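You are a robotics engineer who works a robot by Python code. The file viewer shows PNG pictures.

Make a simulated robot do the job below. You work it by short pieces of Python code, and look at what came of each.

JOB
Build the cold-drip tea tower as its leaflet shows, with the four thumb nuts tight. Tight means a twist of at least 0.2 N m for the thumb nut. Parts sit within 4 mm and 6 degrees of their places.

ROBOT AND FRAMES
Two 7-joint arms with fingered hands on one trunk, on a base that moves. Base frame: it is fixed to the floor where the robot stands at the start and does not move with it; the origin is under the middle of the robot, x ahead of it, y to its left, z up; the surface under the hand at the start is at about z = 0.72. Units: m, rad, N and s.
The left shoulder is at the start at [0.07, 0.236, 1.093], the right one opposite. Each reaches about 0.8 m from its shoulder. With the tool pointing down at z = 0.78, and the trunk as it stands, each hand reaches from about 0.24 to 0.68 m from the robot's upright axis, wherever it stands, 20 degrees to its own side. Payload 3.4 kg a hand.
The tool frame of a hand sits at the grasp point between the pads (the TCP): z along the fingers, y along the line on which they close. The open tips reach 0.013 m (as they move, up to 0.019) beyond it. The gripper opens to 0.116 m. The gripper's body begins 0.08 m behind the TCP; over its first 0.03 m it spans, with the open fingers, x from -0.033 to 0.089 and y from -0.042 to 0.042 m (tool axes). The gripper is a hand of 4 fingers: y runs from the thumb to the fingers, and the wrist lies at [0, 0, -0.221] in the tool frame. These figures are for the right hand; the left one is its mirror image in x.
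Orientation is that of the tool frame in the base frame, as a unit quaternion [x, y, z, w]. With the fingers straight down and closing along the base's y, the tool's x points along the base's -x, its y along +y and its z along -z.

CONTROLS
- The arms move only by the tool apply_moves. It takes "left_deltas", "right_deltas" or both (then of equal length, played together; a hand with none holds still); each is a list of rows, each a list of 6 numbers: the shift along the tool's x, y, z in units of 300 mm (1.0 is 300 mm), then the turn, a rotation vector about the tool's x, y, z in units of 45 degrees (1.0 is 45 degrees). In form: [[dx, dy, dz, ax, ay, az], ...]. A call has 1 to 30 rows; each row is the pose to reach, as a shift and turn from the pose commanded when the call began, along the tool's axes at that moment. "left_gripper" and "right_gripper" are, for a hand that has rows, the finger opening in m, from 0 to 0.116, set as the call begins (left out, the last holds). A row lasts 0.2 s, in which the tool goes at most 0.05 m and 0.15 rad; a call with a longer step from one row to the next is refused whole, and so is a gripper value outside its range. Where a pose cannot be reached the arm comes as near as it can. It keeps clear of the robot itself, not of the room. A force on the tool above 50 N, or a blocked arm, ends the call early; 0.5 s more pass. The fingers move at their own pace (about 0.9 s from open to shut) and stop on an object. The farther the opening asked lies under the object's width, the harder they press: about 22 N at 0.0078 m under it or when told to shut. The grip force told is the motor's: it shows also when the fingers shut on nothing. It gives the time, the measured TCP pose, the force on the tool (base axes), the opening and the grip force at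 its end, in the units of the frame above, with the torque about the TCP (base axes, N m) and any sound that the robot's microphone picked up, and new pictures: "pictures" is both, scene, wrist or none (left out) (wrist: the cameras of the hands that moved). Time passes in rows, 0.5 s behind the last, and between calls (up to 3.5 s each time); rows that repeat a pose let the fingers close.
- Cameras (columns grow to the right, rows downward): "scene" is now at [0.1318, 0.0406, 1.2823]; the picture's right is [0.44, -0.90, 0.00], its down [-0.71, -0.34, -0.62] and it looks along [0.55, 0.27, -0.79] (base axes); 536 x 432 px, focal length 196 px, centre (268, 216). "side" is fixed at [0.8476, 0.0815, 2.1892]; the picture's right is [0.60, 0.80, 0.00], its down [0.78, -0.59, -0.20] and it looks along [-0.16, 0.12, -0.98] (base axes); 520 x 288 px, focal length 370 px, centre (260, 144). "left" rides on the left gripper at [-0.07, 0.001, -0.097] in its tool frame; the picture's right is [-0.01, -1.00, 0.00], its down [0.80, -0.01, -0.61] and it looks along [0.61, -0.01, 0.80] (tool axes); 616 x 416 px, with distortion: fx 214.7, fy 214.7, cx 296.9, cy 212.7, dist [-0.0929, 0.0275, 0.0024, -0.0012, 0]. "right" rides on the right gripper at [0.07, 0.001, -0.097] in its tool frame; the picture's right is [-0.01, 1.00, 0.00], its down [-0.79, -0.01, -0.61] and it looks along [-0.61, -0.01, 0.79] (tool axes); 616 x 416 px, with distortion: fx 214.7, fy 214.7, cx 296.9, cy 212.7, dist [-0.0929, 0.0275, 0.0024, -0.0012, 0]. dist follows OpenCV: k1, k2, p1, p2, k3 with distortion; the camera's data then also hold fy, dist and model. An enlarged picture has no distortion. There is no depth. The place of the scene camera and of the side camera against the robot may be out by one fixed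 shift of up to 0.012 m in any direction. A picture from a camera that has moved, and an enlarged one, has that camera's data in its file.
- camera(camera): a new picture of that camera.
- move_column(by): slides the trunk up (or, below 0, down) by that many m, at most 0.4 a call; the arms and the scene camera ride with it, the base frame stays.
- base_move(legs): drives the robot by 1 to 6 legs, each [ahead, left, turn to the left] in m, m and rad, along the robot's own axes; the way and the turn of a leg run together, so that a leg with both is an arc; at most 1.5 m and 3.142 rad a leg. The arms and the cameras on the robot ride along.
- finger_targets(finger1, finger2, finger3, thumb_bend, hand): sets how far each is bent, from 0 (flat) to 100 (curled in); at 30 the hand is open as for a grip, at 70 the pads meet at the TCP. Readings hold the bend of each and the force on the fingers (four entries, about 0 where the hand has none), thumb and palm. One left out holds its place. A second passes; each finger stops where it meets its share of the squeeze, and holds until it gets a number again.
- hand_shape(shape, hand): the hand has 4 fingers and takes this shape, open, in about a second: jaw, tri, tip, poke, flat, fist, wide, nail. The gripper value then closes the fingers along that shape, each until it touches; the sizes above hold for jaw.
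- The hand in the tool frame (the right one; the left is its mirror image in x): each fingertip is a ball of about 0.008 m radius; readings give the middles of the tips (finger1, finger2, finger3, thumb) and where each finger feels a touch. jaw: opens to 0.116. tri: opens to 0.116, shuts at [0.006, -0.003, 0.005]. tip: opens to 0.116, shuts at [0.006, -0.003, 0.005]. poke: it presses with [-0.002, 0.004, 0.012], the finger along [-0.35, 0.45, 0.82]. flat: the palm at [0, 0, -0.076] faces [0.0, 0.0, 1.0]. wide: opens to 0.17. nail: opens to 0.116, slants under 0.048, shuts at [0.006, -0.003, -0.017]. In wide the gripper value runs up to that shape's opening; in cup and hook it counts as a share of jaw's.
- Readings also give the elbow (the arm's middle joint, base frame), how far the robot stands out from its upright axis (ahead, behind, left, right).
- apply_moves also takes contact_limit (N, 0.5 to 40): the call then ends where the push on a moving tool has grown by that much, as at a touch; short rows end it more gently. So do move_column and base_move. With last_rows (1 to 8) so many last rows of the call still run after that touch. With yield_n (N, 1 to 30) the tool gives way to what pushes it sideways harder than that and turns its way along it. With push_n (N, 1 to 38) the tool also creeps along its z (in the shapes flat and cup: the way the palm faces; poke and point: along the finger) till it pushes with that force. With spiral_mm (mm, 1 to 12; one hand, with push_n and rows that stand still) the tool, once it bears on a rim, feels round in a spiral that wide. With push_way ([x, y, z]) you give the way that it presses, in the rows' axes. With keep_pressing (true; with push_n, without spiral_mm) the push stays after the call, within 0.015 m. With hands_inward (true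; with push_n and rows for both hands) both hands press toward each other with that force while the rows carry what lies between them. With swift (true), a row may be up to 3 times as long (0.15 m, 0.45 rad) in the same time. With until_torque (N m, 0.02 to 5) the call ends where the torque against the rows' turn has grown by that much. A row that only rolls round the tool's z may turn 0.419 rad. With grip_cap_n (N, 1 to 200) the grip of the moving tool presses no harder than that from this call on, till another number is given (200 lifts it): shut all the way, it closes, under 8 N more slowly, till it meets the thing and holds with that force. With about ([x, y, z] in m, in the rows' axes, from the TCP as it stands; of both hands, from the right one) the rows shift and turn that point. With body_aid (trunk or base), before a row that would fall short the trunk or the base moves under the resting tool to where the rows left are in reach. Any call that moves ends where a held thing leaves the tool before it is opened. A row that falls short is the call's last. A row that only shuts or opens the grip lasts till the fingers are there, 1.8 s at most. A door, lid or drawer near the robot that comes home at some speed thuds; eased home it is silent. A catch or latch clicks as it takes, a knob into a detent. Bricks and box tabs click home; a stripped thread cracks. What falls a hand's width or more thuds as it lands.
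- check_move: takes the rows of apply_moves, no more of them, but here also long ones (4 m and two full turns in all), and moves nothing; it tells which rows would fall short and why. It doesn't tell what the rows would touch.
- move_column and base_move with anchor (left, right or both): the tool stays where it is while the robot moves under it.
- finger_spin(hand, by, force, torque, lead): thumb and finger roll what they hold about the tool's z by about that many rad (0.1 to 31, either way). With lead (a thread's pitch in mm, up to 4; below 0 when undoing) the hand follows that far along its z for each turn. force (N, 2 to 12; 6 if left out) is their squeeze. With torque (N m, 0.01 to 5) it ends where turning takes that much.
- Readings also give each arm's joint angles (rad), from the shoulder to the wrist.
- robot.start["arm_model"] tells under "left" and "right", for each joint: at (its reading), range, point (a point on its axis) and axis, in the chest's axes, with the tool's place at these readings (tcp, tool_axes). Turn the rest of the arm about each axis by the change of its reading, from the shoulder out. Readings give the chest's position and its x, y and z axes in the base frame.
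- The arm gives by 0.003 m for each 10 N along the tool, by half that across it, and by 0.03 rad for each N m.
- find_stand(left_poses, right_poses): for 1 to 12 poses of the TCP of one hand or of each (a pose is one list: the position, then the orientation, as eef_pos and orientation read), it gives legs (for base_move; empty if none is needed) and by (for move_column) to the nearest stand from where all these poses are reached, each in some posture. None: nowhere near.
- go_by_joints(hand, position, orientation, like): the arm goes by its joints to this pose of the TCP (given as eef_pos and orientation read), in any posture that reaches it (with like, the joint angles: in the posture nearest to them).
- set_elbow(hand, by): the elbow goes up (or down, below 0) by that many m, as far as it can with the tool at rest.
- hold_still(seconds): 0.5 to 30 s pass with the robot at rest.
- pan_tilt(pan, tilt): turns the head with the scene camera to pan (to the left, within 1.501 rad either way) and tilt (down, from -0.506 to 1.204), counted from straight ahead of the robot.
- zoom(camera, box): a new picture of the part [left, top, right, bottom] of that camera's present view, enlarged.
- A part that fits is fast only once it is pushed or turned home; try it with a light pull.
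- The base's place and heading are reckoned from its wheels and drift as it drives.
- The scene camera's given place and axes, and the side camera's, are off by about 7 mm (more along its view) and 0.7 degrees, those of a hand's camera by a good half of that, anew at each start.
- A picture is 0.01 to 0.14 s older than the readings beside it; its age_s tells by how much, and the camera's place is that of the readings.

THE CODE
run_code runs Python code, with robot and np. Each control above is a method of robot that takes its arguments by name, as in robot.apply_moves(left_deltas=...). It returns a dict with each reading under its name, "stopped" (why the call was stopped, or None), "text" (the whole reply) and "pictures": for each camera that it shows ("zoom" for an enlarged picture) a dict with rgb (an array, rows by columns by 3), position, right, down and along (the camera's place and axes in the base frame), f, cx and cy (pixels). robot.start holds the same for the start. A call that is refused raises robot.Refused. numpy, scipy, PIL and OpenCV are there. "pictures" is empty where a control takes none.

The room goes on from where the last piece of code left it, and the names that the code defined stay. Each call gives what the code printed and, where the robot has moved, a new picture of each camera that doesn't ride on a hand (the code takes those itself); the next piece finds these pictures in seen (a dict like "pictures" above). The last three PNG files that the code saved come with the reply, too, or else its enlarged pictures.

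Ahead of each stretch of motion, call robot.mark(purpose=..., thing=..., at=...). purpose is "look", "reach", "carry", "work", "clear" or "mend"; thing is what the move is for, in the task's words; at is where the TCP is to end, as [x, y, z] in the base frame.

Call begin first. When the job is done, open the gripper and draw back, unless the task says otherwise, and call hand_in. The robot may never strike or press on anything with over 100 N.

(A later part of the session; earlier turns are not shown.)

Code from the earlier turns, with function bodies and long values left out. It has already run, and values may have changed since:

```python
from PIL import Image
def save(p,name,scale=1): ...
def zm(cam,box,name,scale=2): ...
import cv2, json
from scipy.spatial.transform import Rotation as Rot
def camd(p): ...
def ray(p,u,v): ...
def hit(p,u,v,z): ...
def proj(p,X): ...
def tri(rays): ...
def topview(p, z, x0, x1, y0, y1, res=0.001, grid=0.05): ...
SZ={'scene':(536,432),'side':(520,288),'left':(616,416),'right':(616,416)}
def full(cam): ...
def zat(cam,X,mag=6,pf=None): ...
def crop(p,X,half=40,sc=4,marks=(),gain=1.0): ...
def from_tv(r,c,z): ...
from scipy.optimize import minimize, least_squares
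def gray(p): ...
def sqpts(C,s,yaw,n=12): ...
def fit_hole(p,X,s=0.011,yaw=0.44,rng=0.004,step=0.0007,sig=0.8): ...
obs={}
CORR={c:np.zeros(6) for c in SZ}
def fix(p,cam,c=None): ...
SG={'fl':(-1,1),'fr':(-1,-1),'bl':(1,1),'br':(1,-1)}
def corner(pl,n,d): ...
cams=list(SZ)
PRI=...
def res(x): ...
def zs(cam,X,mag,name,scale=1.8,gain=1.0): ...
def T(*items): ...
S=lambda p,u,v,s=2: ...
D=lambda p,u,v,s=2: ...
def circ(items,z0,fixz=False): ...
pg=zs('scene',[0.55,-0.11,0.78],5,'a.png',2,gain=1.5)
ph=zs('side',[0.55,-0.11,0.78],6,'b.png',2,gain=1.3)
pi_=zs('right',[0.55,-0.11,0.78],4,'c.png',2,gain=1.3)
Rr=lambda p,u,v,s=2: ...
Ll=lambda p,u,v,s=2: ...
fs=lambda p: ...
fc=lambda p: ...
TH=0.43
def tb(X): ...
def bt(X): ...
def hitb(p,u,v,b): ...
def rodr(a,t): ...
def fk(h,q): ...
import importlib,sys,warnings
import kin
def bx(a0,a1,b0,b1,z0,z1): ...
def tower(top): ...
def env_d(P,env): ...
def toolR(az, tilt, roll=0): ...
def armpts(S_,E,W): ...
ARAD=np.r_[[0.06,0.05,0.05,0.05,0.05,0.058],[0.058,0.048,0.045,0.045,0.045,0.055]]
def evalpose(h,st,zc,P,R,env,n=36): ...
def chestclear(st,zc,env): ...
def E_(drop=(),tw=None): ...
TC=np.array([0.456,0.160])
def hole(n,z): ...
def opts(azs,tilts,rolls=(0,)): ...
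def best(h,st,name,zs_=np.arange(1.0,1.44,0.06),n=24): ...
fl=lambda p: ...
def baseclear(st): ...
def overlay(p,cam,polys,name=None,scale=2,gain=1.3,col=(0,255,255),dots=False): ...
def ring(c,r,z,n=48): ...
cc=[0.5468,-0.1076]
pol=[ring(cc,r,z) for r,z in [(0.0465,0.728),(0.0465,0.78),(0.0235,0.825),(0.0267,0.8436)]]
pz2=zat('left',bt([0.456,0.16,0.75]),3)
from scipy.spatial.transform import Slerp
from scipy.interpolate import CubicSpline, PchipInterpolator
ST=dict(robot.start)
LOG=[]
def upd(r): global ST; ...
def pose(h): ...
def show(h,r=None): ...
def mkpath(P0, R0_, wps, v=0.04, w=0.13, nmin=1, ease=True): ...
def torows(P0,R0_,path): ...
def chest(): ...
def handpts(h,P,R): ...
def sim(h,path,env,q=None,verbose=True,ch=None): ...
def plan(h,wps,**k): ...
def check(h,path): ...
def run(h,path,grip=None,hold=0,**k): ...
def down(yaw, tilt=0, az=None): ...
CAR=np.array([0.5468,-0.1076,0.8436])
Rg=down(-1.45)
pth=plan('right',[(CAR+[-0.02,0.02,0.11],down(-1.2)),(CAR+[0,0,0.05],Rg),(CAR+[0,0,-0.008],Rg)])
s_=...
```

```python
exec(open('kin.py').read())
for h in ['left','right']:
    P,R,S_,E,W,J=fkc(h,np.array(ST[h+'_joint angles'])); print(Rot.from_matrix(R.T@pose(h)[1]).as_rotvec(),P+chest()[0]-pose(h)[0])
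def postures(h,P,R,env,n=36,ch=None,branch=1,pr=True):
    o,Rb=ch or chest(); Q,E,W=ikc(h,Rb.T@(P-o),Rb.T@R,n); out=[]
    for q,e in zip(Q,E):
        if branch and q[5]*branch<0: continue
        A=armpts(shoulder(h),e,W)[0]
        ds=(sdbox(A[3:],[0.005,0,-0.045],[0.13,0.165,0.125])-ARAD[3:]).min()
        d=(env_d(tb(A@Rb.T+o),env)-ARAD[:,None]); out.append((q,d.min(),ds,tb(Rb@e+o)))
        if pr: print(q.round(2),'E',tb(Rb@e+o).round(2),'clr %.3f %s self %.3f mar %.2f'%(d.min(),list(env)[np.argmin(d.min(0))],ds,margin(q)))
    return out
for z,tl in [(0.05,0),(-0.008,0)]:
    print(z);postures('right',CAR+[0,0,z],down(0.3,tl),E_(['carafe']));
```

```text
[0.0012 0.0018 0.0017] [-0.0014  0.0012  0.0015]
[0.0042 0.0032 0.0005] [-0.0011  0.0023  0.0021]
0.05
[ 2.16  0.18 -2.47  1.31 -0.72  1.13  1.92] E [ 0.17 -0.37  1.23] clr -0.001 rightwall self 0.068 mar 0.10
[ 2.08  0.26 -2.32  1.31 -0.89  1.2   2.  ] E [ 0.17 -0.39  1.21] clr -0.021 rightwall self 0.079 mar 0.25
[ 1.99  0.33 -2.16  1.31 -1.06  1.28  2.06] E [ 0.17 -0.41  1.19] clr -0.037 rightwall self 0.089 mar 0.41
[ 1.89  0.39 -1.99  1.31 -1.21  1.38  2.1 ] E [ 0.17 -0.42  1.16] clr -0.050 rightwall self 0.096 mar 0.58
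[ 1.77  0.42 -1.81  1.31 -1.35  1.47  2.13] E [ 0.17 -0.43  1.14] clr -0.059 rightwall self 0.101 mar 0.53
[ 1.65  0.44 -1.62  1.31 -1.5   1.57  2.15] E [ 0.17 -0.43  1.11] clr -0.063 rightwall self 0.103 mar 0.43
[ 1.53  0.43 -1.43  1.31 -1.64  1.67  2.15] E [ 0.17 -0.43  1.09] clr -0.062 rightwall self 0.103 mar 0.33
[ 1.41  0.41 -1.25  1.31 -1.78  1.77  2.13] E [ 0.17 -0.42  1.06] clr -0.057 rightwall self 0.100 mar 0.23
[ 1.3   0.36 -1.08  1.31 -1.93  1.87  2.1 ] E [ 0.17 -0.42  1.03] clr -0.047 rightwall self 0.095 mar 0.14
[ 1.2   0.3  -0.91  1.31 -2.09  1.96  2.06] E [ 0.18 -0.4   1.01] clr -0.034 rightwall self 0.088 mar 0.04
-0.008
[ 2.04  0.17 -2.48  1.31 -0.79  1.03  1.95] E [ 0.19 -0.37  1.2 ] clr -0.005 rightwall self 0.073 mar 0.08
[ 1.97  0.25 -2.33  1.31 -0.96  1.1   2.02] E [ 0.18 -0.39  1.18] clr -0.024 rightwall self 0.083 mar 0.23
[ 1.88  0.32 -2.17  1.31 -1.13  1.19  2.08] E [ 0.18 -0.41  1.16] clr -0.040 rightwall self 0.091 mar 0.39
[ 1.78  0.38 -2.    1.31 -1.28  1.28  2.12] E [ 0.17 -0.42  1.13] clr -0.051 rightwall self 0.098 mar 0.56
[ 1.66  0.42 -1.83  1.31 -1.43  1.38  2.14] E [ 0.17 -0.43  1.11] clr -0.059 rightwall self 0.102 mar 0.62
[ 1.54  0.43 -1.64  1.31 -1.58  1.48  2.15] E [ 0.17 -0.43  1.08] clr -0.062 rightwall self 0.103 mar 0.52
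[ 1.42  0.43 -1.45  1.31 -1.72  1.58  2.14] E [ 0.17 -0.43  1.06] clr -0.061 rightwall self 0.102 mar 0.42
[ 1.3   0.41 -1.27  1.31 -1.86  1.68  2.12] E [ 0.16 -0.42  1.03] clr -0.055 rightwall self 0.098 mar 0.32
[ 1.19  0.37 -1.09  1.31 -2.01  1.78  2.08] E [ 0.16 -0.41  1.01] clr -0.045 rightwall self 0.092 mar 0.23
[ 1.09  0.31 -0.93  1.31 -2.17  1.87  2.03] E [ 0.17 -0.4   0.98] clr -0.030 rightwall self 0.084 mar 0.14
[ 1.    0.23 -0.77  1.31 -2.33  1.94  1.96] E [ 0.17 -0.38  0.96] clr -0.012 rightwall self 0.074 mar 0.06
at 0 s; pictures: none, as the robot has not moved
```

```python
def chs(st,zc): return bt([st[0],st[1],zc]),Rz(st[2]+TH)
st=(0.12,0.04,0.58)
for zc in [1.2,1.3]:
    print('zc',zc,'carafe');postures('right',CAR+[0,0,-0.008],down(TH+0.0),E_(['carafe']),24,chs(st,zc))
    print('put');postures('right',bt([*TC,0.865]),down(TH+1.4),E_(['carafe']),24,chs(st,zc))
```

```text
zc 1.2 carafe
[-0.71 -0.04  1.2   2.29 -2.46  1.88  1.29] E [ 0.17 -0.23  0.99] clr 0.045 rightwall self 0.030 mar 0.13
[-0.47 -0.11  1.3   2.29 -2.67  2.01  1.09] E [ 0.21 -0.18  0.95] clr 0.045 rightwall self 0.018 mar 0.00
[ 0.52 -0.13  1.81  2.29  2.62  1.98  0.09] E [ 0.41 -0.04  0.96] clr 0.045 rightwall self 0.016 mar 0.02
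[ 0.76 -0.06  1.91  2.29  2.42  1.85 -0.1 ] E [ 0.46 -0.03  0.99] clr 0.045 rightwall self 0.038 mar 0.16
[ 0.99  0.03  2.    2.29  2.26  1.69 -0.27] E [ 0.51 -0.03  1.04] clr 0.045 rightwall self 0.063 mar 0.22
[ 1.21  0.14  2.07  2.29  2.13  1.5  -0.4 ] E [ 0.55 -0.04  1.09] clr 0.045 rightwall self 0.086 mar 0.22
[ 1.43  0.27  2.11  2.29  2.02  1.3  -0.51] E [ 0.57 -0.06  1.15] clr 0.045 rightwall self 0.104 mar 0.22
[ 1.65  0.4   2.12  2.29  1.92  1.09 -0.6 ] E [ 0.58 -0.09  1.21] clr 0.045 rightwall self 0.117 mar 0.22
[ 1.89  0.52  2.1   2.29  1.84  0.88 -0.69] E [ 0.58 -0.13  1.26] clr 0.045 rightwall self 0.127 mar 0.22
[ 2.15  0.64  2.04  2.29  1.76  0.66 -0.76] E [ 0.56 -0.18  1.3 ] clr 0.045 rightwall self 0.135 mar 0.22
[ 2.45  0.74  1.93  2.29  1.69  0.43 -0.83] E [ 0.52 -0.22  1.33] clr 0.045 rightwall self 0.143 mar 0.22
[ 2.78  0.81  1.78  2.29  1.61  0.2  -0.88] E [ 0.48 -0.27  1.35] clr 0.045 rightwall self 0.151 mar 0.19
[-0.94  0.06  1.12  2.29 -2.29  1.72  1.46] E [ 0.15 -0.27  1.03] clr 0.045 rightwall self 0.046 mar 0.21
[-0.99  2.5  -1.1   2.29  1.76  0.66 -0.76] E [ 0.56 -0.18  1.3 ] clr 0.045 rightwall self 0.135 mar 0.07
[-0.7   2.4  -1.21  2.29  1.69  0.43 -0.83] E [ 0.52 -0.22  1.33] clr 0.045 rightwall self 0.143 mar 0.17
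[-0.36  2.33 -1.36  2.29  1.61  0.2  -0.88] E [ 0.48 -0.27  1.35] clr 0.045 rightwall self 0.151 mar 0.22
[ 0.    2.3  -1.54  2.29 -1.44  0.02  2.03] E [ 0.43 -0.31  1.36] clr 0.045 rightwall self 0.155 mar 0.22
[ 0.37  2.32 -1.73  2.29 -1.63  0.25  2.1 ] E [ 0.37 -0.34  1.35] clr 0.030 rightwall self 0.153 mar 0.22
[ 0.72  2.38 -1.9   2.29 -1.7   0.48  2.04] E [ 0.32 -0.36  1.33] clr 0.006 rightwall self 0.146 mar 0.19
[ 1.02  2.47 -2.01  2.29 -1.78  0.7   1.97] E [ 0.26 -0.37  1.29] clr -0.006 rightwall self 0.134 mar 0.10
put
[ 2.11  0.22 -2.48  2.11 -1.38  0.68  2.3 ] E [ 0.53 -0.02  1.32] clr 0.231 leaflet self 0.076 mar 0.09
[ 1.94  0.4  -2.31  2.11 -1.55  0.9   2.33] E [ 0.56 -0.05  1.28] clr 0.231 leaflet self 0.098 mar 0.25
[ 1.73  0.54 -2.11  2.11 -1.69  1.11  2.31] E [ 0.58 -0.08  1.22] clr 0.224 leaflet self 0.114 mar 0.40
[ 1.46  0.63 -1.85  2.11 -1.83  1.33  2.27] E [ 0.58 -0.11  1.17] clr 0.187 leaflet self 0.121 mar 0.40
[ 1.17  0.66 -1.56  2.11 -1.96  1.53  2.2 ] E [ 0.57 -0.12  1.11] clr 0.165 leaflet self 0.120 mar 0.40
[ 0.88  0.63 -1.27  2.11 -2.12  1.73  2.1 ] E [ 0.54 -0.13  1.05] clr 0.163 leaflet self 0.110 mar 0.28
[ 0.62  0.53 -1.02  2.11 -2.3   1.9   1.97] E [ 0.5  -0.13  1.01] clr 0.170 leaflet self 0.093 mar 0.11
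zc 1.3 carafe
[-0.87  0.04  0.91  2.04 -2.47  1.47  1.39] E [ 0.16 -0.25  1.11] clr 0.045 rightwall self 0.040 mar 0.28
[-0.68 -0.09  1.04  2.04 -2.61  1.59  1.22] E [ 0.17 -0.21  1.08] clr 0.045 rightwall self 0.020 mar 0.25
[-0.47 -0.19  1.19  2.04 -2.78  1.68  1.02] E [ 0.2  -0.16  1.05] clr 0.045 rightwall self 0.004 mar 0.08
[ 0.48 -0.22  1.91  2.04  2.76  1.67  0.18] E [ 0.39 -0.03  1.05] clr 0.045 rightwall self 0.001 mar 0.10
[ 0.69 -0.12  2.07  2.04  2.6   1.58 -0.01] E [ 0.44 -0.02  1.08] clr 0.045 rightwall self 0.023 mar 0.26
[ 0.89  0.    2.2   2.04  2.46  1.45 -0.18] E [ 0.49 -0.03  1.11] clr 0.045 rightwall self 0.051 mar 0.37
[ 1.07  0.15  2.31  2.04  2.33  1.31 -0.34] E [ 0.53 -0.05  1.15] clr 0.045 rightwall self 0.078 mar 0.26
[ 1.24  0.31  2.39  2.04  2.23  1.15 -0.49] E [ 0.56 -0.08  1.2 ] clr 0.045 rightwall self 0.102 mar 0.18
[ 1.41  0.49  2.44  2.04  2.15  0.97 -0.63] E [ 0.58 -0.12  1.24] clr 0.045 rightwall self 0.122 mar 0.12
[ 1.58  0.67  2.46  2.04  2.08  0.79 -0.77] E [ 0.58 -0.16  1.28] clr 0.045 rightwall self 0.139 mar 0.10
[ 1.79  0.85  2.44  2.04  2.05  0.6  -0.93] E [ 0.57 -0.21  1.31] clr 0.045 rightwall self 0.154 mar 0.12
[ 2.05  1.02  2.35  2.04  2.08  0.42 -1.14] E [ 0.54 -0.26  1.34] clr 0.045 rightwall self 0.167 mar 0.22
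[ 2.46  1.17  2.11  2.04  2.29  0.24 -1.52] E [ 0.5  -0.3   1.36] clr 0.045 rightwall self 0.177 mar 0.46
[-1.05  0.19  0.81  2.04 -2.34  1.32  1.55] E [ 0.16 -0.3   1.15] clr 0.045 rightwall self 0.064 mar 0.10
[-1.09  2.12 -0.79  2.04  2.08  0.42 -1.14] E [ 0.54 -0.26  1.34] clr 0.045 rightwall self 0.167 mar 0.06
[-0.69  1.97 -1.03  2.04  2.29  0.24 -1.52] E [ 0.5  -0.3   1.36] clr 0.045 rightwall self 0.177 mar 0.47
[ 0.61  1.95 -2.01  2.04 -2.25  0.25  2.69] E [ 0.41 -0.37  1.36] clr -0.001 rightwall self 0.178 mar 0.31
[ 1.07  2.08 -2.31  2.04 -2.07  0.43  2.34] E [ 0.35 -0.39  1.34] clr -0.019 rightwall self 0.170 mar 0.26
[ 1.36  2.25 -2.43  2.04 -2.05  0.62  2.14] E [ 0.3  -0.39  1.31] clr -0.025 rightwall self 0.155 mar 0.14
[ 1.58  2.43 -2.46  2.04 -2.09  0.81  1.98] E [ 0.25 -0.39  1.28] clr -0.019 rightwall self 0.136 mar 0.10
put
[ 1.77  0.17 -2.53  1.91 -1.69  0.64  2.45] E [0.55 0.01 1.33] clr 0.231 leaflet self 0.081 mar 0.04
[ 1.62  0.34 -2.35  1.91 -1.81  0.84  2.39] E [ 0.57 -0.03  1.29] clr 0.231 leaflet self 0.097 mar 0.22
[ 1.43  0.48 -2.14  1.91 -1.94  1.03  2.32] E [ 0.57 -0.07  1.25] clr 0.231 leaflet self 0.107 mar 0.43
[ 1.2   0.57 -1.88  1.91 -2.06  1.22  2.22] E [ 0.56 -0.1   1.2 ] clr 0.221 leaflet self 0.111 mar 0.61
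[ 0.94  0.61 -1.59  1.91 -2.2   1.39  2.11] E [ 0.54 -0.12  1.16] clr 0.211 leaflet self 0.108 mar 0.61
[ 0.67  0.58 -1.31  1.91 -2.35  1.55  1.98] E [ 0.51 -0.14  1.11] clr 0.217 leaflet self 0.099 mar 0.46
[ 0.43  0.5  -1.04  1.91 -2.52  1.68  1.83] E [ 0.47 -0.14  1.08] clr 0.223 rightwall self 0.085 mar 0.33
[ 0.23  0.36 -0.82  1.91 -2.71  1.78  1.65] E [ 0.42 -0.14  1.05] clr 0.228 rightwall self 0.067 mar 0.15
at 0 s; pictures: none, as the robot has not moved
```

```python
def relpose(h,ch):
    o,Rb=chest(); P,R=pose(h); return ch[0]+ch[1]@Rb.T@(P-o),ch[1]@Rb.T@R
for s0,zc in [((0.07,0.16,0.2),1.22),((0.1,0.14,0.25),1.25),((0.06,0.17,0.3),1.22)]:
    ch=chs(s0,zc); P,R=relpose('right',ch); print(s0,zc,'start',tb(P),'left',tb(relpose('left',ch)[0]),'baseclear',baseclear(s0))
    Rg=down(TH+0.1)
    pth=mkpath(P,R,[(CAR+[-0.01,0.03,0.14],down(TH+0.1)),(CAR+[0,0,0.05],Rg),(CAR+[0,0,-0.008],Rg)])
    sim('right',pth,E_(['carafe']),ch=ch)
    o=postures('right',CAR+[0,0,-0.008],Rg,E_(['carafe']),24,ch,pr=False); print('worst',min(x[1] for x in o))
```

```text
(0.07, 0.16, 0.2) 1.22 start [0.5202 0.3028 1.2123] left [0.3162 0.6766 1.1717] baseclear 0.05712959486325786
0 [ 1.86  0.03 -1.25  1.12 -1.44  1.99  2.75] E [0.44 0.01 1.31] arm 0.253 microwave11 hand 0.185 microwave3 err 0.000 self 0.057
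4 [ 1.74  0.59 -1.14  1.75 -1.31  2.06  2.85] E [ 0.44 -0.14  1.27] arm 0.231 rightwall5 hand 0.325 microwave3 err 0.000 self 0.117
8 [ 1.59  1.17 -1.04  2.08 -1.27  2.05  2.6 ] E [ 0.36 -0.27  1.24] arm 0.101 rightwall5 hand 0.332 leaflet4 err 0.000 self 0.165
12 [ 1.44  1.74 -1.12  2.17 -1.37  1.82  2.09] E [ 0.22 -0.33  1.24] arm 0.039 rightwall5 hand 0.203 rightwall0 err 0.000 self 0.184
16 [ 1.32  1.99 -1.42  2.01 -1.51  1.45  1.69] E [ 0.16 -0.33  1.25] arm 0.039 rightwall5 hand 0.086 rightwall0 err 0.000 self 0.177
20 [ 1.21  1.85 -1.77  1.78 -1.59  1.02  1.6 ] E [ 0.19 -0.33  1.23] arm 0.037 rightwall5 hand 0.050 rightwall0 err 0.000 self 0.183
21 [ 1.2   1.82 -1.8   1.76 -1.59  0.97  1.61] E [ 0.2  -0.33  1.23] arm 0.037 rightwall5 hand 0.050 rightwall0 err 0.000 self 0.183
MIN arm 0.037 hand 0.050 jointmargin -0.06
worst 0.03757537502909752
(0.1, 0.14, 0.25) 1.25 start [0.5425 0.3051 1.2423] left [0.32   0.6683 1.2017] baseclear 0.04369255135295033
0 [ 1.86  0.02 -1.24  1.13 -1.44  1.99  2.75] E [0.47 0.01 1.34] arm 0.274 microwave11 hand 0.199 microwave3 err 0.000 self 0.057
4 [ 1.74  0.58 -1.13  1.79 -1.29  2.05  2.92] E [ 0.49 -0.14  1.3 ] arm 0.233 rightwall5 hand 0.326 microwave3 err 0.000 self 0.116
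8 [ 1.58  1.17 -1.01  2.19 -1.21  2.03  2.74] E [ 0.41 -0.27  1.27] arm 0.095 rightwall5 hand 0.346 leaflet4 err 0.000 self 0.166
12 [ 1.43  1.84 -1.1   2.35 -1.3   1.78  2.21] E [ 0.25 -0.34  1.27] arm 0.024 rightwall5 hand 0.222 rightwall0 err 0.000 self 0.182
16 [ 1.34  2.16 -1.47  2.23 -1.52  1.42  1.78] E [ 0.16 -0.34  1.28] arm 0.031 rightwall5 hand 0.108 rightwall0 err 0.000 self 0.166
20 [ 1.28  2.02 -1.88  1.95 -1.67  0.99  1.65] E [ 0.2  -0.34  1.27] arm 0.024 rightwall5 hand 0.050 rightwall0 err 0.000 self 0.175
22 [ 1.26  1.92 -2.    1.86 -1.69  0.85  1.68] E [ 0.22 -0.35  1.26] arm 0.023 rightwall5 hand 0.050 rightwall0 err 0.000 self 0.180
MIN arm 0.023 hand 0.050 jointmargin -0.05
worst 0.023505680335970718
(0.06, 0.17, 0.3) 1.22 start [0.4937 0.357  1.2123] left [0.2534 0.7086 1.1717] baseclear 0.07341940528176003
0 [ 1.86  0.02 -1.25  1.12 -1.44  1.99  2.75] E [0.44 0.06 1.31] arm 0.220 microwave11 hand 0.140 microwave3 err 0.000 self 0.057
4 [ 1.75  0.57 -1.13  1.75 -1.3   2.06  2.89] E [ 0.46 -0.08  1.28] arm 0.285 rightwall5 hand 0.270 microwave3 err 0.000 self 0.114
8 [ 1.62  1.13 -1.01  2.1  -1.22  2.07  2.71] E [ 0.4  -0.22  1.24] arm 0.149 rightwall5 hand 0.345 leaflet4 err 0.000 self 0.163
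12 [ 1.49  1.74 -1.05  2.21 -1.28  1.91  2.21] E [ 0.26 -0.3   1.24] arm 0.066 rightwall5 hand 0.264 rightwall0 err 0.000 self 0.184
16 [ 1.42  2.1  -1.34  2.1  -1.45  1.62  1.75] E [ 0.16 -0.31  1.24] arm 0.062 rightwall5 hand 0.136 rightwall0 err 0.000 self 0.170
20 [ 1.37  2.09 -1.72  1.84 -1.56  1.23  1.51] E [ 0.17 -0.31  1.24] arm 0.048 rightwall11 hand 0.053 rightwall0 err 0.000 self 0.171
23 [ 1.36  1.95 -1.96  1.72 -1.57  0.98  1.52] E [ 0.2  -0.31  1.23] arm 0.045 rightwall11 hand 0.050 rightwall0 err 0.000 self 0.178
MIN arm 0.045 hand 0.050 jointmargin -0.07
worst 0.045250330566689805
at 0 s; pictures: none, as the robot has not moved
```

```python
P,R=pose('left'); pth=plan('left',[([0.33,0.30,P[2]],None)])
qs=sim('left',pth,E_()); print(check('left',pth))
robot.mark(purpose='reach',thing='carafe (left hand drawn in for the drive)',at=[0.33,0.30,float(P[2])])
r=run('left',pth); print(r['text']); show('left'); print('minnorm',qs)
```

```text
0 [ 0.42  2.09 -0.18  1.92 -1.03  1.66 -1.36] E [0.24 0.42 1.22] arm 0.147 microwave9 hand 0.178 microwave3 err 0.000 self 0.166
1 [ 0.39  2.1  -0.11  2.   -0.99  1.64 -1.26] E [0.24 0.41 1.23] arm 0.168 microwave8 hand 0.207 microwave3 err 0.000 self 0.164
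2 [ 0.34  2.13 -0.02  2.08 -0.94  1.61 -1.16] E [0.24 0.41 1.24] arm 0.184 microwave8 hand 0.235 leaflet5 err 0.000 self 0.162
3 [ 0.27  2.16  0.09  2.14 -0.88  1.57 -1.07] E [0.25 0.4  1.25] arm 0.198 microwave7 hand 0.248 leaflet5 err 0.000 self 0.158
4 [ 0.22  2.2   0.17  2.17 -0.84  1.53 -1.  ] E [0.25 0.39 1.26] arm 0.207 microwave5 hand 0.259 leaflet5 err 0.000 self 0.154
5 [ 0.19  2.22  0.21  2.19 -0.81  1.51 -0.98] E [0.25 0.38 1.27] arm 0.209 microwave5 hand 0.264 leaflet5 err 0.000 self 0.151
5 [ 0.19  2.22  0.21  2.19 -0.81  1.51 -0.98] E [0.25 0.38 1.27] arm 0.209 microwave5 hand 0.264 leaflet5 err 0.000 self 0.151
MIN arm 0.147 hand 0.178 jointmargin 0.33
every row is in reach
clock: 2.6
left_eef_pos: [0.329, 0.2992, 1.0454]
left_orientation: [0.001, 1.0, -0.001, 0.0]
left_wrist_force: [-0.1, 0.6, 0.5]
left_ft_torque: [0.01, -0.03, 0.01]
left_finger_gap: 0.1158
left_grip_force: 0.0
left_shape: jaw
left_bend: [30.0, 30.0, 30.0, 30.0]
left_finger forces: [0.1, 0.1, 0.1, 0.1, 0.0, 0.0]
left_fingertips: [[-0.0194, 0.066, 0.0053], [0.0188, 0.066, 0.0052], [0.0191, -0.0663, 0.0051], [-0.0185, -0.0661, 0.0053]]
left_joint angles: [0.206, 2.222, 0.199, 2.189, -0.81, 1.517, -0.976]
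left_elbow: [0.0632, 0.4504, 1.2632]
right_eef_pos: [0.4709, 0.0536, 1.0855]
right_orientation: [0.0, 1.0, -0.001, -0.001]
right_wrist_force: [-0.2, 0.7, -0.3]
right_ft_torque: [-0.03, 0.03, -0.03]
right_finger_gap: 0.1156
right_grip_force: 0.1
right_shape: jaw
right_bend: [30.0, 30.0, 30.0, 30.0]
right_finger forces: [0.0, 0.1, 0.0, 0.0, 0.0, 0.0]
right_fingertips: [[0.019, 0.0658, 0.0044], [-0.0193, 0.0657, 0.0052], [-0.0193, -0.0661, 0.005], [0.0196, -0.0657, 0.0051]]
right_joint angles: [1.89, -0.084, -1.258, 0.967, -1.456, 1.979, 2.697]
right_elbow: [0.3231, -0.1837, 1.1867]
left joints allow a turn about the tool's z of: [2.269, -4.189]
trunk travel left (down, up): [-0.6, 0.34]
robot x, y, heading: [0.0004, -0.0015, -0.0]
stands out: [0.519, 0.263, 0.53, 0.291]
chest position: [0.0027, 0.0008, 1.0925]
chest axes: [[1.0, 0.0, -0.0022], [0.0, 1.0, -0.0015], [0.0022, 0.0015, 1.0]]
head pan, tilt: [0.45, 0.904]
left t=2.6 stop: None | P [0.329  0.2992 1.0454] tb [0.4238 0.1348 1.0454] zaxis [-0.    -0.002 -1.   ] yaw -0.002 
   F [-0.1, 0.6, 0.5] T [0.01, -0.03, 0.01] gap 0.1158 grip 0.0 ff [0.1, 0.1, 0.1, 0.1, 0.0, 0.0] 
   q [0.206, 2.222, 0.199, 2.189, -0.81, 1.517, -0.976] elbow tb [0.245 0.383 1.263] chest [0.0027, 0.0008, 1.0925]
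   extra {"left joints allow a turn about the tool's z of": [2.269, -4.189]}
minnorm [ 0.1899  2.2237  0.205   2.187  -0.8136  1.5064 -0.977 ]
at 3 s; pictures: scene, side
```

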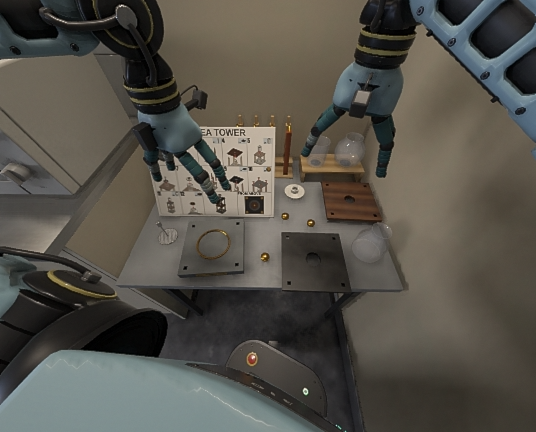

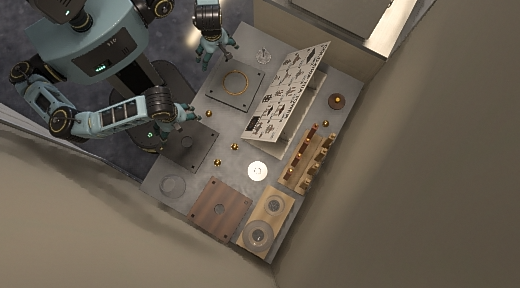

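```python
PL={'B':np.array([0.3478,0.3356,0.7516,0.5126]),'K':np.array([0.4323,0.0365,0.7517,0.4068]),'W':np.array([0.725,-0.0142,0.7518,0.3831])}; PITCH=0.1485
OBS=[]  # cam, stand id, feature, picture data (no rgb), uv, sigma
def strip(p): return {k:v for k,v in p.items() if k!='rgb'}
for (cam,n),(p,uv) in obs.items():
    if (cam,n) not in [('left','K_fl'),('left','K_bl'),('side','K_fr')]: OBS.append((cam,0,'v0',n,strip(p),uv))
def look_holes(cam,names,stand,view,off=(0,0,0),rng=0.006,name='a.png',W2R=None):
    pf_=full(cam); tiles=[]; W,H=SZ[cam]
    for n in names:
        X=corner(PL[n[0]],n[2:],PITCH); yaw=PL[n[0]][3]
        if W2R is not None: X=w2r(X,W2R); yaw+=W2R[2]
        X=X+off
        q=fix(pf_,cam); u,v=proj(q,X)
        if not(8<u<W-8 and 8<v<H-8 and (X-q['position'])@q['along']>0.05): continue
        p=zat(cam,X,6,q); C,s,yw,sc=fit_hole(fix(p,cam),X,0.011 if n[0]!='W' else 0.012,yaw,rng,0.001)
        uv=proj(fix(p,cam),C); ok=sc>0.85
        print(cam,n,(C-X).round(4),'s %.4f yaw %.3f score %.2f'%(s,yw,sc),ok)
        if ok: OBS.append((cam,stand,view,n,strip(p),uv))
        im=crop(fix(p,cam),C,50,1.5,marks=[uv],gain=1.5); cv2.putText(im,n,(2,12),0,0.4,(255,255,0),1); tiles.append(im)
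    if tiles and name: Image.fromarray(np.hstack(tiles)).save(name)
    return pf_
p=look_holes('left',[a+'_'+b for a in 'BK' for b in SG],0,'l1')
P,R=pose('left'); print(R.T@(p['position']-P))
```

```text
left B_fl [-0.0008 -0.002   0.    ] s 0.0107 yaw 0.510 score 0.99 True
left B_fr [-0.0008 -0.0018  0.    ] s 0.0107 yaw 0.516 score 0.97 True
left B_bl [-0.0008 -0.002   0.    ] s 0.0109 yaw 0.496 score 0.93 True
left B_br [-0.0009 -0.0018  0.    ] s 0.0109 yaw 0.517 score 0.92 True
left K_fl [-0.0007 -0.0016  0.    ] s 0.0096 yaw 0.398 score 0.90 True
left K_fr [-0.0005 -0.0029  0.    ] s 0.0102 yaw 0.376 score 0.59 False
[-0.0692 -0.0001 -0.0985]
at 3 s; pictures: a.png
```

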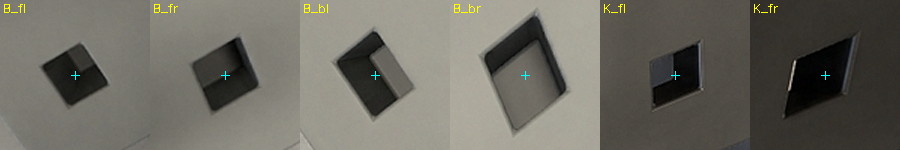

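```python
def leg_to(st):
    x,y,h=ST['robot x, y, heading']; T_=bt([st[0],st[1],0]); th=st[2]+TH-h
    d=Rz(-h)[:2,:2]@(T_[:2]-[x,y])
    V=np.eye(2) if abs(th)<1e-4 else np.array([[np.sin(th),-(1-np.cos(th))],[1-np.cos(th),np.sin(th)]])/th
    v=np.linalg.solve(V,d); return [float(v[0]),float(v[1]),float(th)]
S0=(0.06,0.16,0.28); leg=leg_to(S0); print(leg)
robot.mark(purpose='reach',thing='carafe',at=[0.547,-0.108,0.836])
r=upd(robot.move_column(by=0.125,anchor='right')); show('right')
r=upd(robot.base_move(legs=[leg])); show('right'); show('left'); print(ST['robot x, y, heading'],bt([S0[0],S0[1],0]),S0[2]+TH)
```

```text
[0.04901188935204727, 0.16912143747415553, 0.71]
right t=5.0 stop: None | P [0.4718 0.0529 1.0848] tb [ 0.4509 -0.1486  1.0848] zaxis [-0.002 -0.002 -1.   ] yaw -0.000 
   F [0.4, 0.0, 0.7] T [0.0, 0.03, -0.02] gap 0.1156 grip 0.1 ff [0.0, 0.0, 0.0, 0.1, 0.0, 0.0] 
   q [1.653, 0.037, -1.377, 1.257, -1.553, 1.784, 2.801] elbow tb [ 0.221 -0.341  1.242] chest [0.0023, 0.0025, 1.2154]
right t=7.8 stop: None | P [0.3117 0.5195 1.0862] tb [0.4999 0.3423 1.0862] zaxis [ 0.001 -0.004 -1.   ] yaw 0.702 
   F [-0.6, -0.2, -0.4] T [0.0, -0.02, 0.02] gap 0.1156 grip 0.0 ff [0.0, 0.1, 0.0, 0.0, 0.0, 0.0] 
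   q [1.655, 0.037, -1.377, 1.257, -1.553, 1.785, 2.8] elbow tb [0.448 0.048 1.242] chest [-0.0135, 0.1777, 1.2153]
left t=7.8 stop: None | P [0.0431 0.6155 1.1701] tb [0.2958 0.5415 1.1701] zaxis [ 0.001 -0.004 -1.   ] yaw 0.702 
   F [0.0, 0.3, -0.5] T [0.01, 0.0, 0.01] gap 0.1158 grip 0.0 ff [0.1, 0.0, 0.0, 0.0, 0.0, 0.0] 
   q [0.208, 2.22, 0.202, 2.183, -0.806, 1.524, -0.979] elbow tb [0.001 0.613 1.389] chest [-0.0135, 0.1777, 1.2153]
[-0.0143, 0.1757, 0.702] [-0.0122  0.1704  0.    ] 0.71
at 8 s; pictures: scene, side
```

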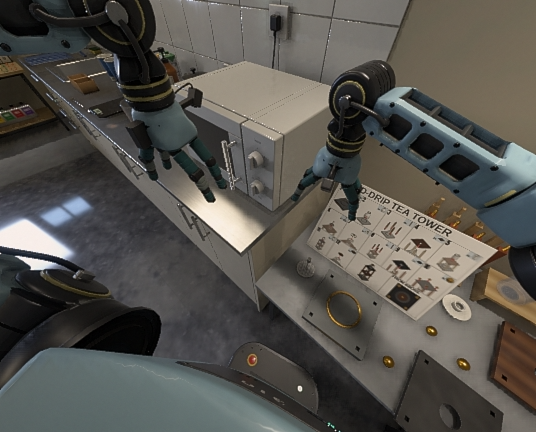

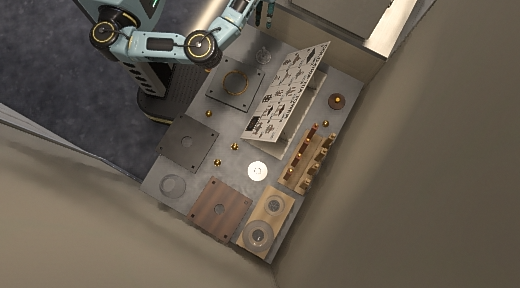

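```python
CW=np.array([0.5,0.2,0])
def w2r(X,d): return (np.asarray(X,float)-CW)@Rz(d[2]).T+CW+[d[0],d[1],0]
def r2w(X,d): return (np.asarray(X,float)-CW-[d[0],d[1],0])@Rz(d[2])+CW
robot.mark(purpose='look',thing='table with the tower parts',at=[float(x) for x in pose('right')[0]])
upd(robot.pan_tilt(pan=-0.5,tilt=1.0))
ALLH=[a+'_'+b for a in 'BKW' for b in SG]
look_holes('scene',ALLH,1,'s1',rng=0.012,name='a.png');
look_holes('right',ALLH,1,'r1',rng=0.012,name='b.png');
look_holes('left',ALLH,1,'l2',rng=0.012,name='c.png');
```

```text
scene B_fl [ 0.0019 -0.0038  0.    ] s 0.0108 yaw 0.520 score 0.98 True
scene B_fr [ 0.0011 -0.0042  0.    ] s 0.0107 yaw 0.513 score 0.99 True
scene B_bl [ 0.0029 -0.0044  0.    ] s 0.0098 yaw 0.515 score 1.00 True
scene B_br [ 0.0019 -0.0051  0.    ] s 0.0098 yaw 0.481 score 1.00 True
scene K_fl [-0.     -0.0042  0.    ] s 0.0096 yaw 0.384 score 1.00 True
scene K_fr [-0.0008 -0.0048  0.    ] s 0.0095 yaw 0.380 score 0.98 True
scene K_bl [ 0.0004 -0.0052  0.    ] s 0.0090 yaw 0.397 score 1.00 True
scene K_br [-0.0004 -0.0056  0.    ] s 0.0087 yaw 0.420 score 1.00 True
scene W_fl [-0.002  -0.0047  0.    ] s 0.0067 yaw -0.096 score 0.95 True
scene W_fr [-0.0134 -0.0121  0.    ] s 0.0117 yaw 0.628 score 0.16 False
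scene W_bl [ 0.004  -0.0076  0.    ] s 0.0042 yaw -0.356 score 0.94 True
scene W_br [-0.0059 -0.0104  0.    ] s 0.0101 yaw 0.419 score 0.02 False
right B_bl [-0.001  -0.0002  0.    ] s 0.0109 yaw 0.523 score 0.95 True
right B_br [-0.0012 -0.0011  0.    ] s 0.0106 yaw 0.513 score 1.00 True
left B_fl [-0.0018 -0.0012  0.    ] s 0.0106 yaw 0.490 score 1.00 True
left B_fr [-0.0025 -0.002   0.    ] s 0.0105 yaw 0.496 score 0.99 True
left B_bl [-0.0007 -0.0021  0.    ] s 0.0107 yaw 0.500 score 1.00 True
left B_br [-0.0014 -0.003   0.    ] s 0.0106 yaw 0.496 score 0.99 True
left K_fl [-0.0037 -0.0025  0.    ] s 0.0088 yaw 0.405 score 1.00 True
left K_fr [-0.0045 -0.0031  0.    ] s 0.0087 yaw 0.417 score 1.00 True
left K_bl [-0.0028 -0.0034  0.    ] s 0.0090 yaw 0.404 score 0.99 True
at 9 s; pictures: scene, side, a.png, b.png, c.png
```

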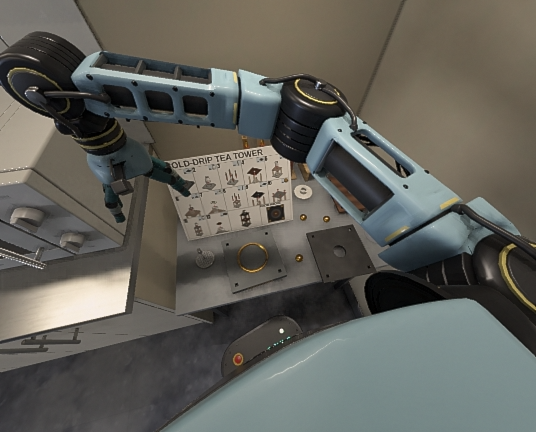

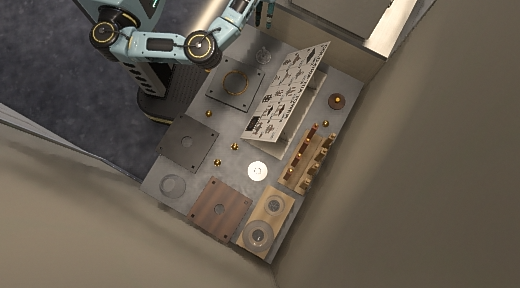

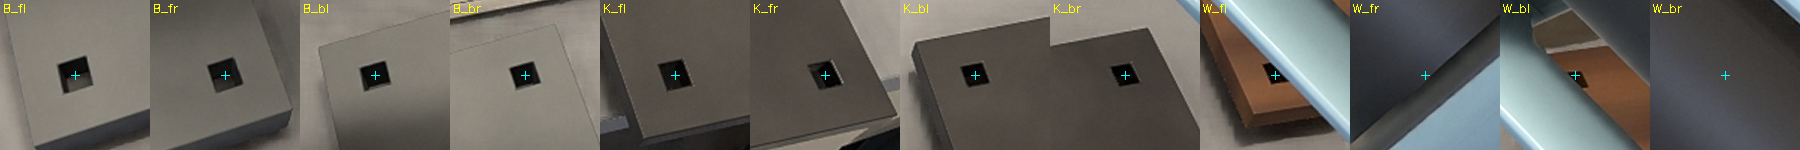

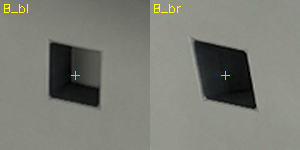

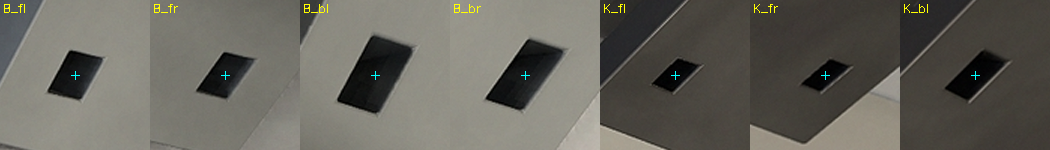

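```python
OBS=[o for o in OBS if not(o[2]=='s1' and o[3][0]=='W')]
DR={0:np.zeros(3)}
def BA(verbose=True):
    global PITCH
    stands=sorted({o[1] for o in OBS}-{0}); views=sorted({(o[0],o[2]) for o in OBS if o[0]!='side'})
    n0=24+12+1; n1=n0+3*len(stands)
    def res(x):
        C={c:x[6*i:6*i+6] for i,c in enumerate(cams)}; P_={k:x[24+4*i:28+4*i] for i,k in enumerate('BKW')}; d=x[36]
        dr={0:np.zeros(3),**{s:x[n0+3*i:n0+3*i+3] for i,s in enumerate(stands)}}
        V={v:x[n1+6*i:n1+6*i+6] for i,v in enumerate(views)}
        cache={}; r=[]
        for cam,s,view,n,p,uv in OBS:
            if (cam,view) not in cache: cache[cam,view]=fix(p,cam,C[cam]+V.get((cam,view),0))
            q=dict(cache[cam,view]); q['f'],q['cx'],q['cy']=p['f'],p['cx'],p['cy']
            X=corner(P_[n[0]],n[2:],d)
            if cam!='side': X=w2r(X,dr[s])
            r+=list((proj(q,X)-uv)/(0.7 if cam in('left','right') else 0.4))
        for c in cams: r+=list(C[c]/PRI[c])
        for s in stands: r+=list(dr[s]/[.01,.01,.02])
        for v in views: r+=list(V[v]/[.001,.001,.001,.002,.002,.002])
        return np.array(r)
    x0=np.r_[np.concatenate([CORR[c] for c in cams]),np.concatenate([PL[k] for k in 'BKW']),PITCH,np.concatenate([DR.get(s,np.zeros(3)) for s in stands]),np.zeros(6*len(views))]
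    r=least_squares(res,x0,x_scale=0.01,loss='soft_l1',max_nfev=30); x=r.x; sd=np.sqrt(np.diag(np.linalg.inv(r.jac.T@r.jac)))
    for i,c in enumerate(cams): CORR[c]=x[6*i:6*i+6]
    for i,k in enumerate('BKW'): PL[k]=x[24+4*i:28+4*i]
    PITCH=x[36]
    for i,s in enumerate(stands): DR[s]=x[n0+3*i:n0+3*i+3]
    if verbose:
        for i,c in enumerate(cams): print(c,CORR[c],sd[6*i:6*i+6])
        print(PL,sd[24:28],PITCH,sd[36]); print(DR); print('rms',np.sqrt(np.mean(r.fun[:2*len(OBS)]**2)))
        for i,v in enumerate(views): print(v,x[n1+6*i:n1+6*i+6])
BA()
print('carafe rim outer',circ([(pg,'scene',2,[(513,335),(580,283),(717,390),(650,447),(680,322),(550,405)]),(ph,'side',2,[(371,261),(460,173),(547,261),(460,349)]),(pi_,'right',2,[(418,485),(510,393),(672,535),(580,628)])],0.85))
```

```text
scene [-0.0037 -0.0143 -0.0075 -0.0048  0.0048  0.0072] [0.0021 0.0028 0.0035 0.002  0.0029 0.0035]
side [ 0.0016 -0.0003 -0.0089  0.0023  0.0004 -0.0066] [0.0054 0.0045 0.0066 0.0025 0.0035 0.004 ]
left [-0.      0.0031 -0.0002 -0.0001  0.0003  0.0085] [0.0021 0.0033 0.0031 0.002  0.0027 0.0035]
right [-0.0026 -0.0041  0.0093  0.0001 -0.0004 -0.0053] [0.0021 0.0028 0.0037 0.0025 0.0031 0.0036]
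{'B': array([0.3445, 0.3356, 0.7482, 0.5128]), 'K': array([0.4298, 0.0344, 0.748 , 0.4072]), 'W': array([ 0.7249, -0.0167,  0.7477,  0.3836])} [0.0024 0.002  0.0047 0.004 ] 0.14966402042689117 0.0007729813473599902
{0: array([0., 0., 0.]), 1: array([-0.0001, -0.0051, -0.0065])}
rms 0.2871739303953429
('left', 'l1') [-0.0002  0.     -0.0001  0.0003 -0.0007  0.0004]
('left', 'l2') [ 0.0001 -0.0002  0.0001 -0.0001  0.0008 -0.0002]
('left', 'v0') [ 0.0001  0.0004  0.     -0.0002 -0.      0.0004]
('right', 'r1') [-0.0001 -0.0004  0.0004  0.0001  0.0002  0.0005]
('right', 'v0') [-0.0001  0.0001 -0.0001 -0.0001 -0.0003 -0.0011]
('scene', 's1') [-0.0003 -0.     -0.0003 -0.0004 -0.     -0.0001]
('scene', 'v0') [ 0.0002 -0.0001  0.0002  0.0002  0.0002  0.0004]
carafe rim outer (array([ 0.5452, -0.1106,  0.027 ,  0.8401]), np.float64(0.0005))
at 9 s; pictures: none, as the robot has not moved
```

```python
CAR=w2r([0.5452,-0.1106,0.8401],DR[1]); print(CAR)
Rg=down(TH+0.1)
pth=plan('right',[(CAR+[-0.02,0.06,0.14],Rg),(CAR+[0,0,0.045],Rg)])
sim('right',pth,E_(['carafe'])); c=check('right',pth); print(len(pth),c)
if 'every row' in c:
    robot.mark(purpose='reach',thing='carafe',at=[float(x) for x in CAR+[0,0,-0.008]])
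    r=run('right',pth,grip=0.08); show('right')
    pa=zat('right',CAR,1.8); save(pa,'a.png',2)
    overlay(pa,'right',[ring(CAR,0.027,CAR[2]),ring(CAR,0.0435,0.7243)],'a.png',dots=True)
```

```text
[ 0.5431 -0.116   0.8401]
0 [ 1.64  0.13 -1.37  1.38 -1.54  1.79  2.84] E [0.46 0.03 1.24] arm 0.137 microwave11 hand 0.113 microwave3 err 0.000 self 0.073
4 [ 1.57  0.67 -1.3   1.95 -1.47  1.83  2.9 ] E [ 0.46 -0.12  1.22] arm 0.246 rightwall5 hand 0.263 microwave3 err 0.000 self 0.125
8 [ 1.49  1.26 -1.23  2.26 -1.42  1.79  2.66] E [ 0.37 -0.25  1.22] arm 0.113 rightwall5 hand 0.272 leaflet4 err 0.000 self 0.172
12 [ 1.42  1.83 -1.29  2.31 -1.45  1.64  2.17] E [ 0.23 -0.31  1.23] arm 0.054 rightwall5 hand 0.249 rightwall0 err 0.000 self 0.183
16 [ 1.37  2.11 -1.49  2.07 -1.53  1.44  1.71] E [ 0.15 -0.31  1.24] arm 0.056 rightwall5 hand 0.108 rightwall0 err 0.000 self 0.170
20 [ 1.33  2.04 -1.78  1.82 -1.57  1.14  1.51] E [ 0.17 -0.31  1.23] arm 0.039 rightwall11 hand 0.044 rightwall0 err 0.000 self 0.174
20 [ 1.33  2.04 -1.78  1.82 -1.57  1.14  1.51] E [ 0.17 -0.31  1.23] arm 0.039 rightwall11 hand 0.044 rightwall0 err 0.000 self 0.174
MIN arm 0.039 hand 0.044 jointmargin 0.09
21 every row is in reach
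right t=14.8 stop: None | P [ 0.5433 -0.1195  0.8848] tb [ 0.444  -0.3351  0.8848] zaxis [-0.002 -0.001 -1.   ] yaw 0.532 
   F [0.6, -0.3, -0.1] T [-0.01, -0.01, -0.03] gap 0.0794 grip 0.0 ff [0.0, 0.0, 0.0, 0.0, 0.0, 0.0] 
   q [1.431, 2.051, -1.82, 1.82, -1.6, 1.197, 1.511] elbow tb [ 0.16  -0.319  1.219] chest [-0.0135, 0.175, 1.2116]
   extra {"right joints allow a turn about the tool's z of": [1.396, -4.363]}
at 15 s; pictures: scene, side, a.png
```

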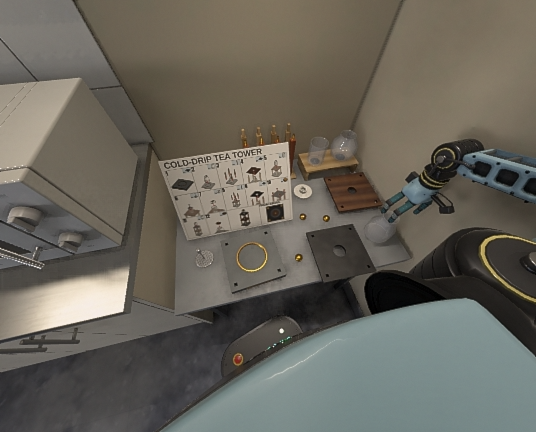

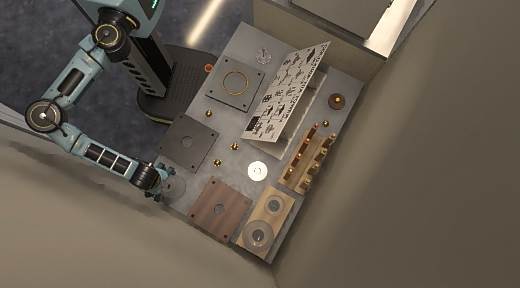

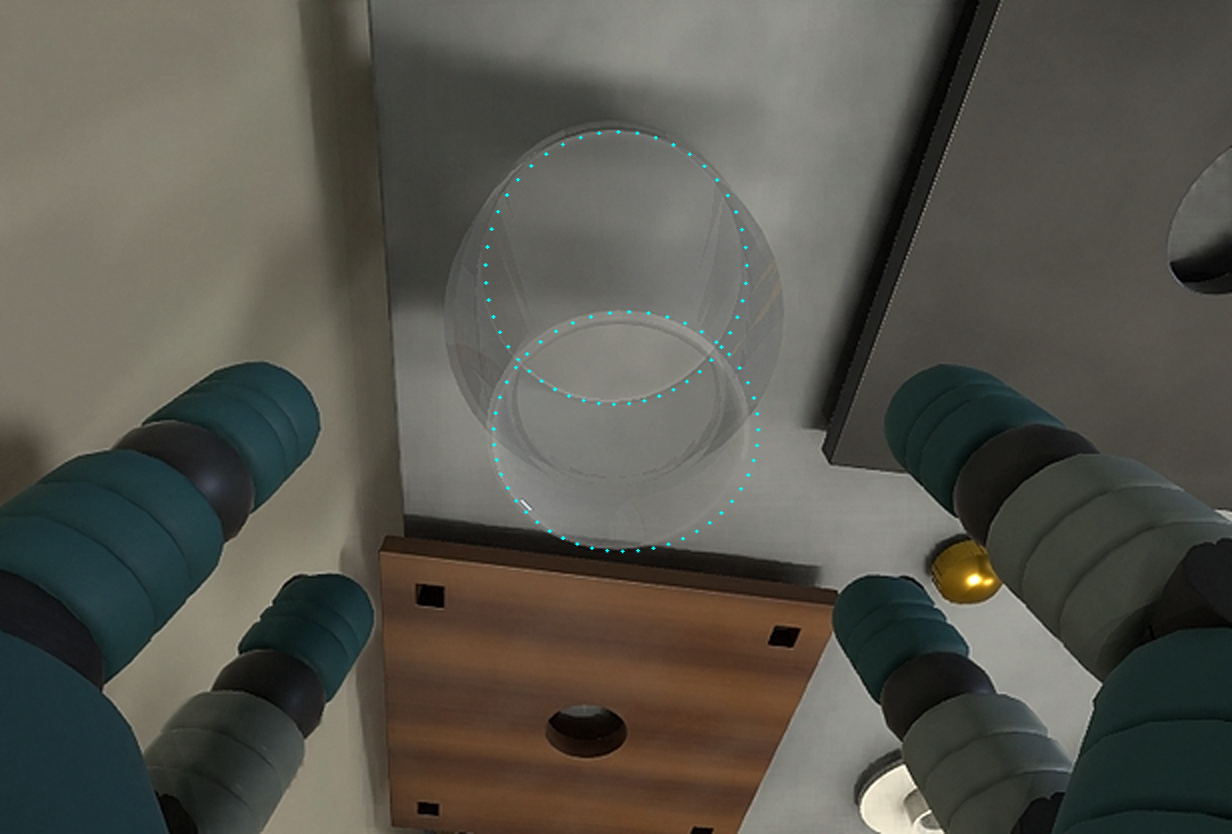

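```python
look_holes('right',ALLH,1,'r2',rng=0.004,name='b.png',W2R=DR[1]);
look_holes('scene',ALLH[8:],1,'s1b',rng=0.004,name='c.png',W2R=DR[1]);
def tips(h):
    P,R=pose(h); return P+np.array(ST[h+'_fingertips'])@R.T
def sphere_outline(q,C,r,n=24):
    d=C-q['position']; L=np.linalg.norm(d); d/=L; a=np.cross(d,[0.3,0.2,1]);a/=np.linalg.norm(a);b=np.cross(d,a)
    t=np.linspace(0,2*np.pi,n)[:,None]; return C-d*r*r/L+r*np.sqrt(1-r*r/L/L)*(a*np.cos(t)+b*np.sin(t))
overlay(pa,'right',[sphere_outline(fix(pa,'right'),c,0.008) for c in tips('right')],'a.png',dots=True)
print(ST['right_fingertips'])
```

```text
right B_br [ 0.0015 -0.0037  0.    ] s 0.0101 yaw 0.505 score 0.98 True
right K_bl [ 0.0009 -0.002   0.    ] s 0.0092 yaw 0.393 score 1.00 True
right K_br [ 0.0031 -0.0021  0.    ] s 0.0115 yaw 0.332 score 0.26 False
right W_fl [ 0.0001 -0.0018  0.    ] s 0.0113 yaw 0.392 score 0.99 True
right W_fr [-0.0002 -0.0017  0.    ] s 0.0113 yaw 0.401 score 0.98 True
right W_bl [-0.0006 -0.0027  0.    ] s 0.0110 yaw 0.363 score 1.00 True
right W_br [-0.0008 -0.0023  0.    ] s 0.0109 yaw 0.434 score 0.99 True
scene W_fl [ 0.0003 -0.0001  0.    ] s 0.0106 yaw 0.392 score 1.00 True
scene W_fr [ 0.0004 -0.0008  0.    ] s 0.0099 yaw 0.488 score 0.99 True
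scene W_bl [ 0.0002 -0.0002  0.    ] s 0.0105 yaw 0.410 score 1.00 True
scene W_br [0.0008 0.0001 0.    ] s 0.0100 yaw 0.268 score 0.99 True
[[0.0195, 0.0488, 0.0042], [-0.0194, 0.0477, 0.0044], [-0.0193, -0.048, 0.0037], [0.0192, -0.0488, 0.0053]]
at 15 s; pictures: b.png, c.png, a.png
```

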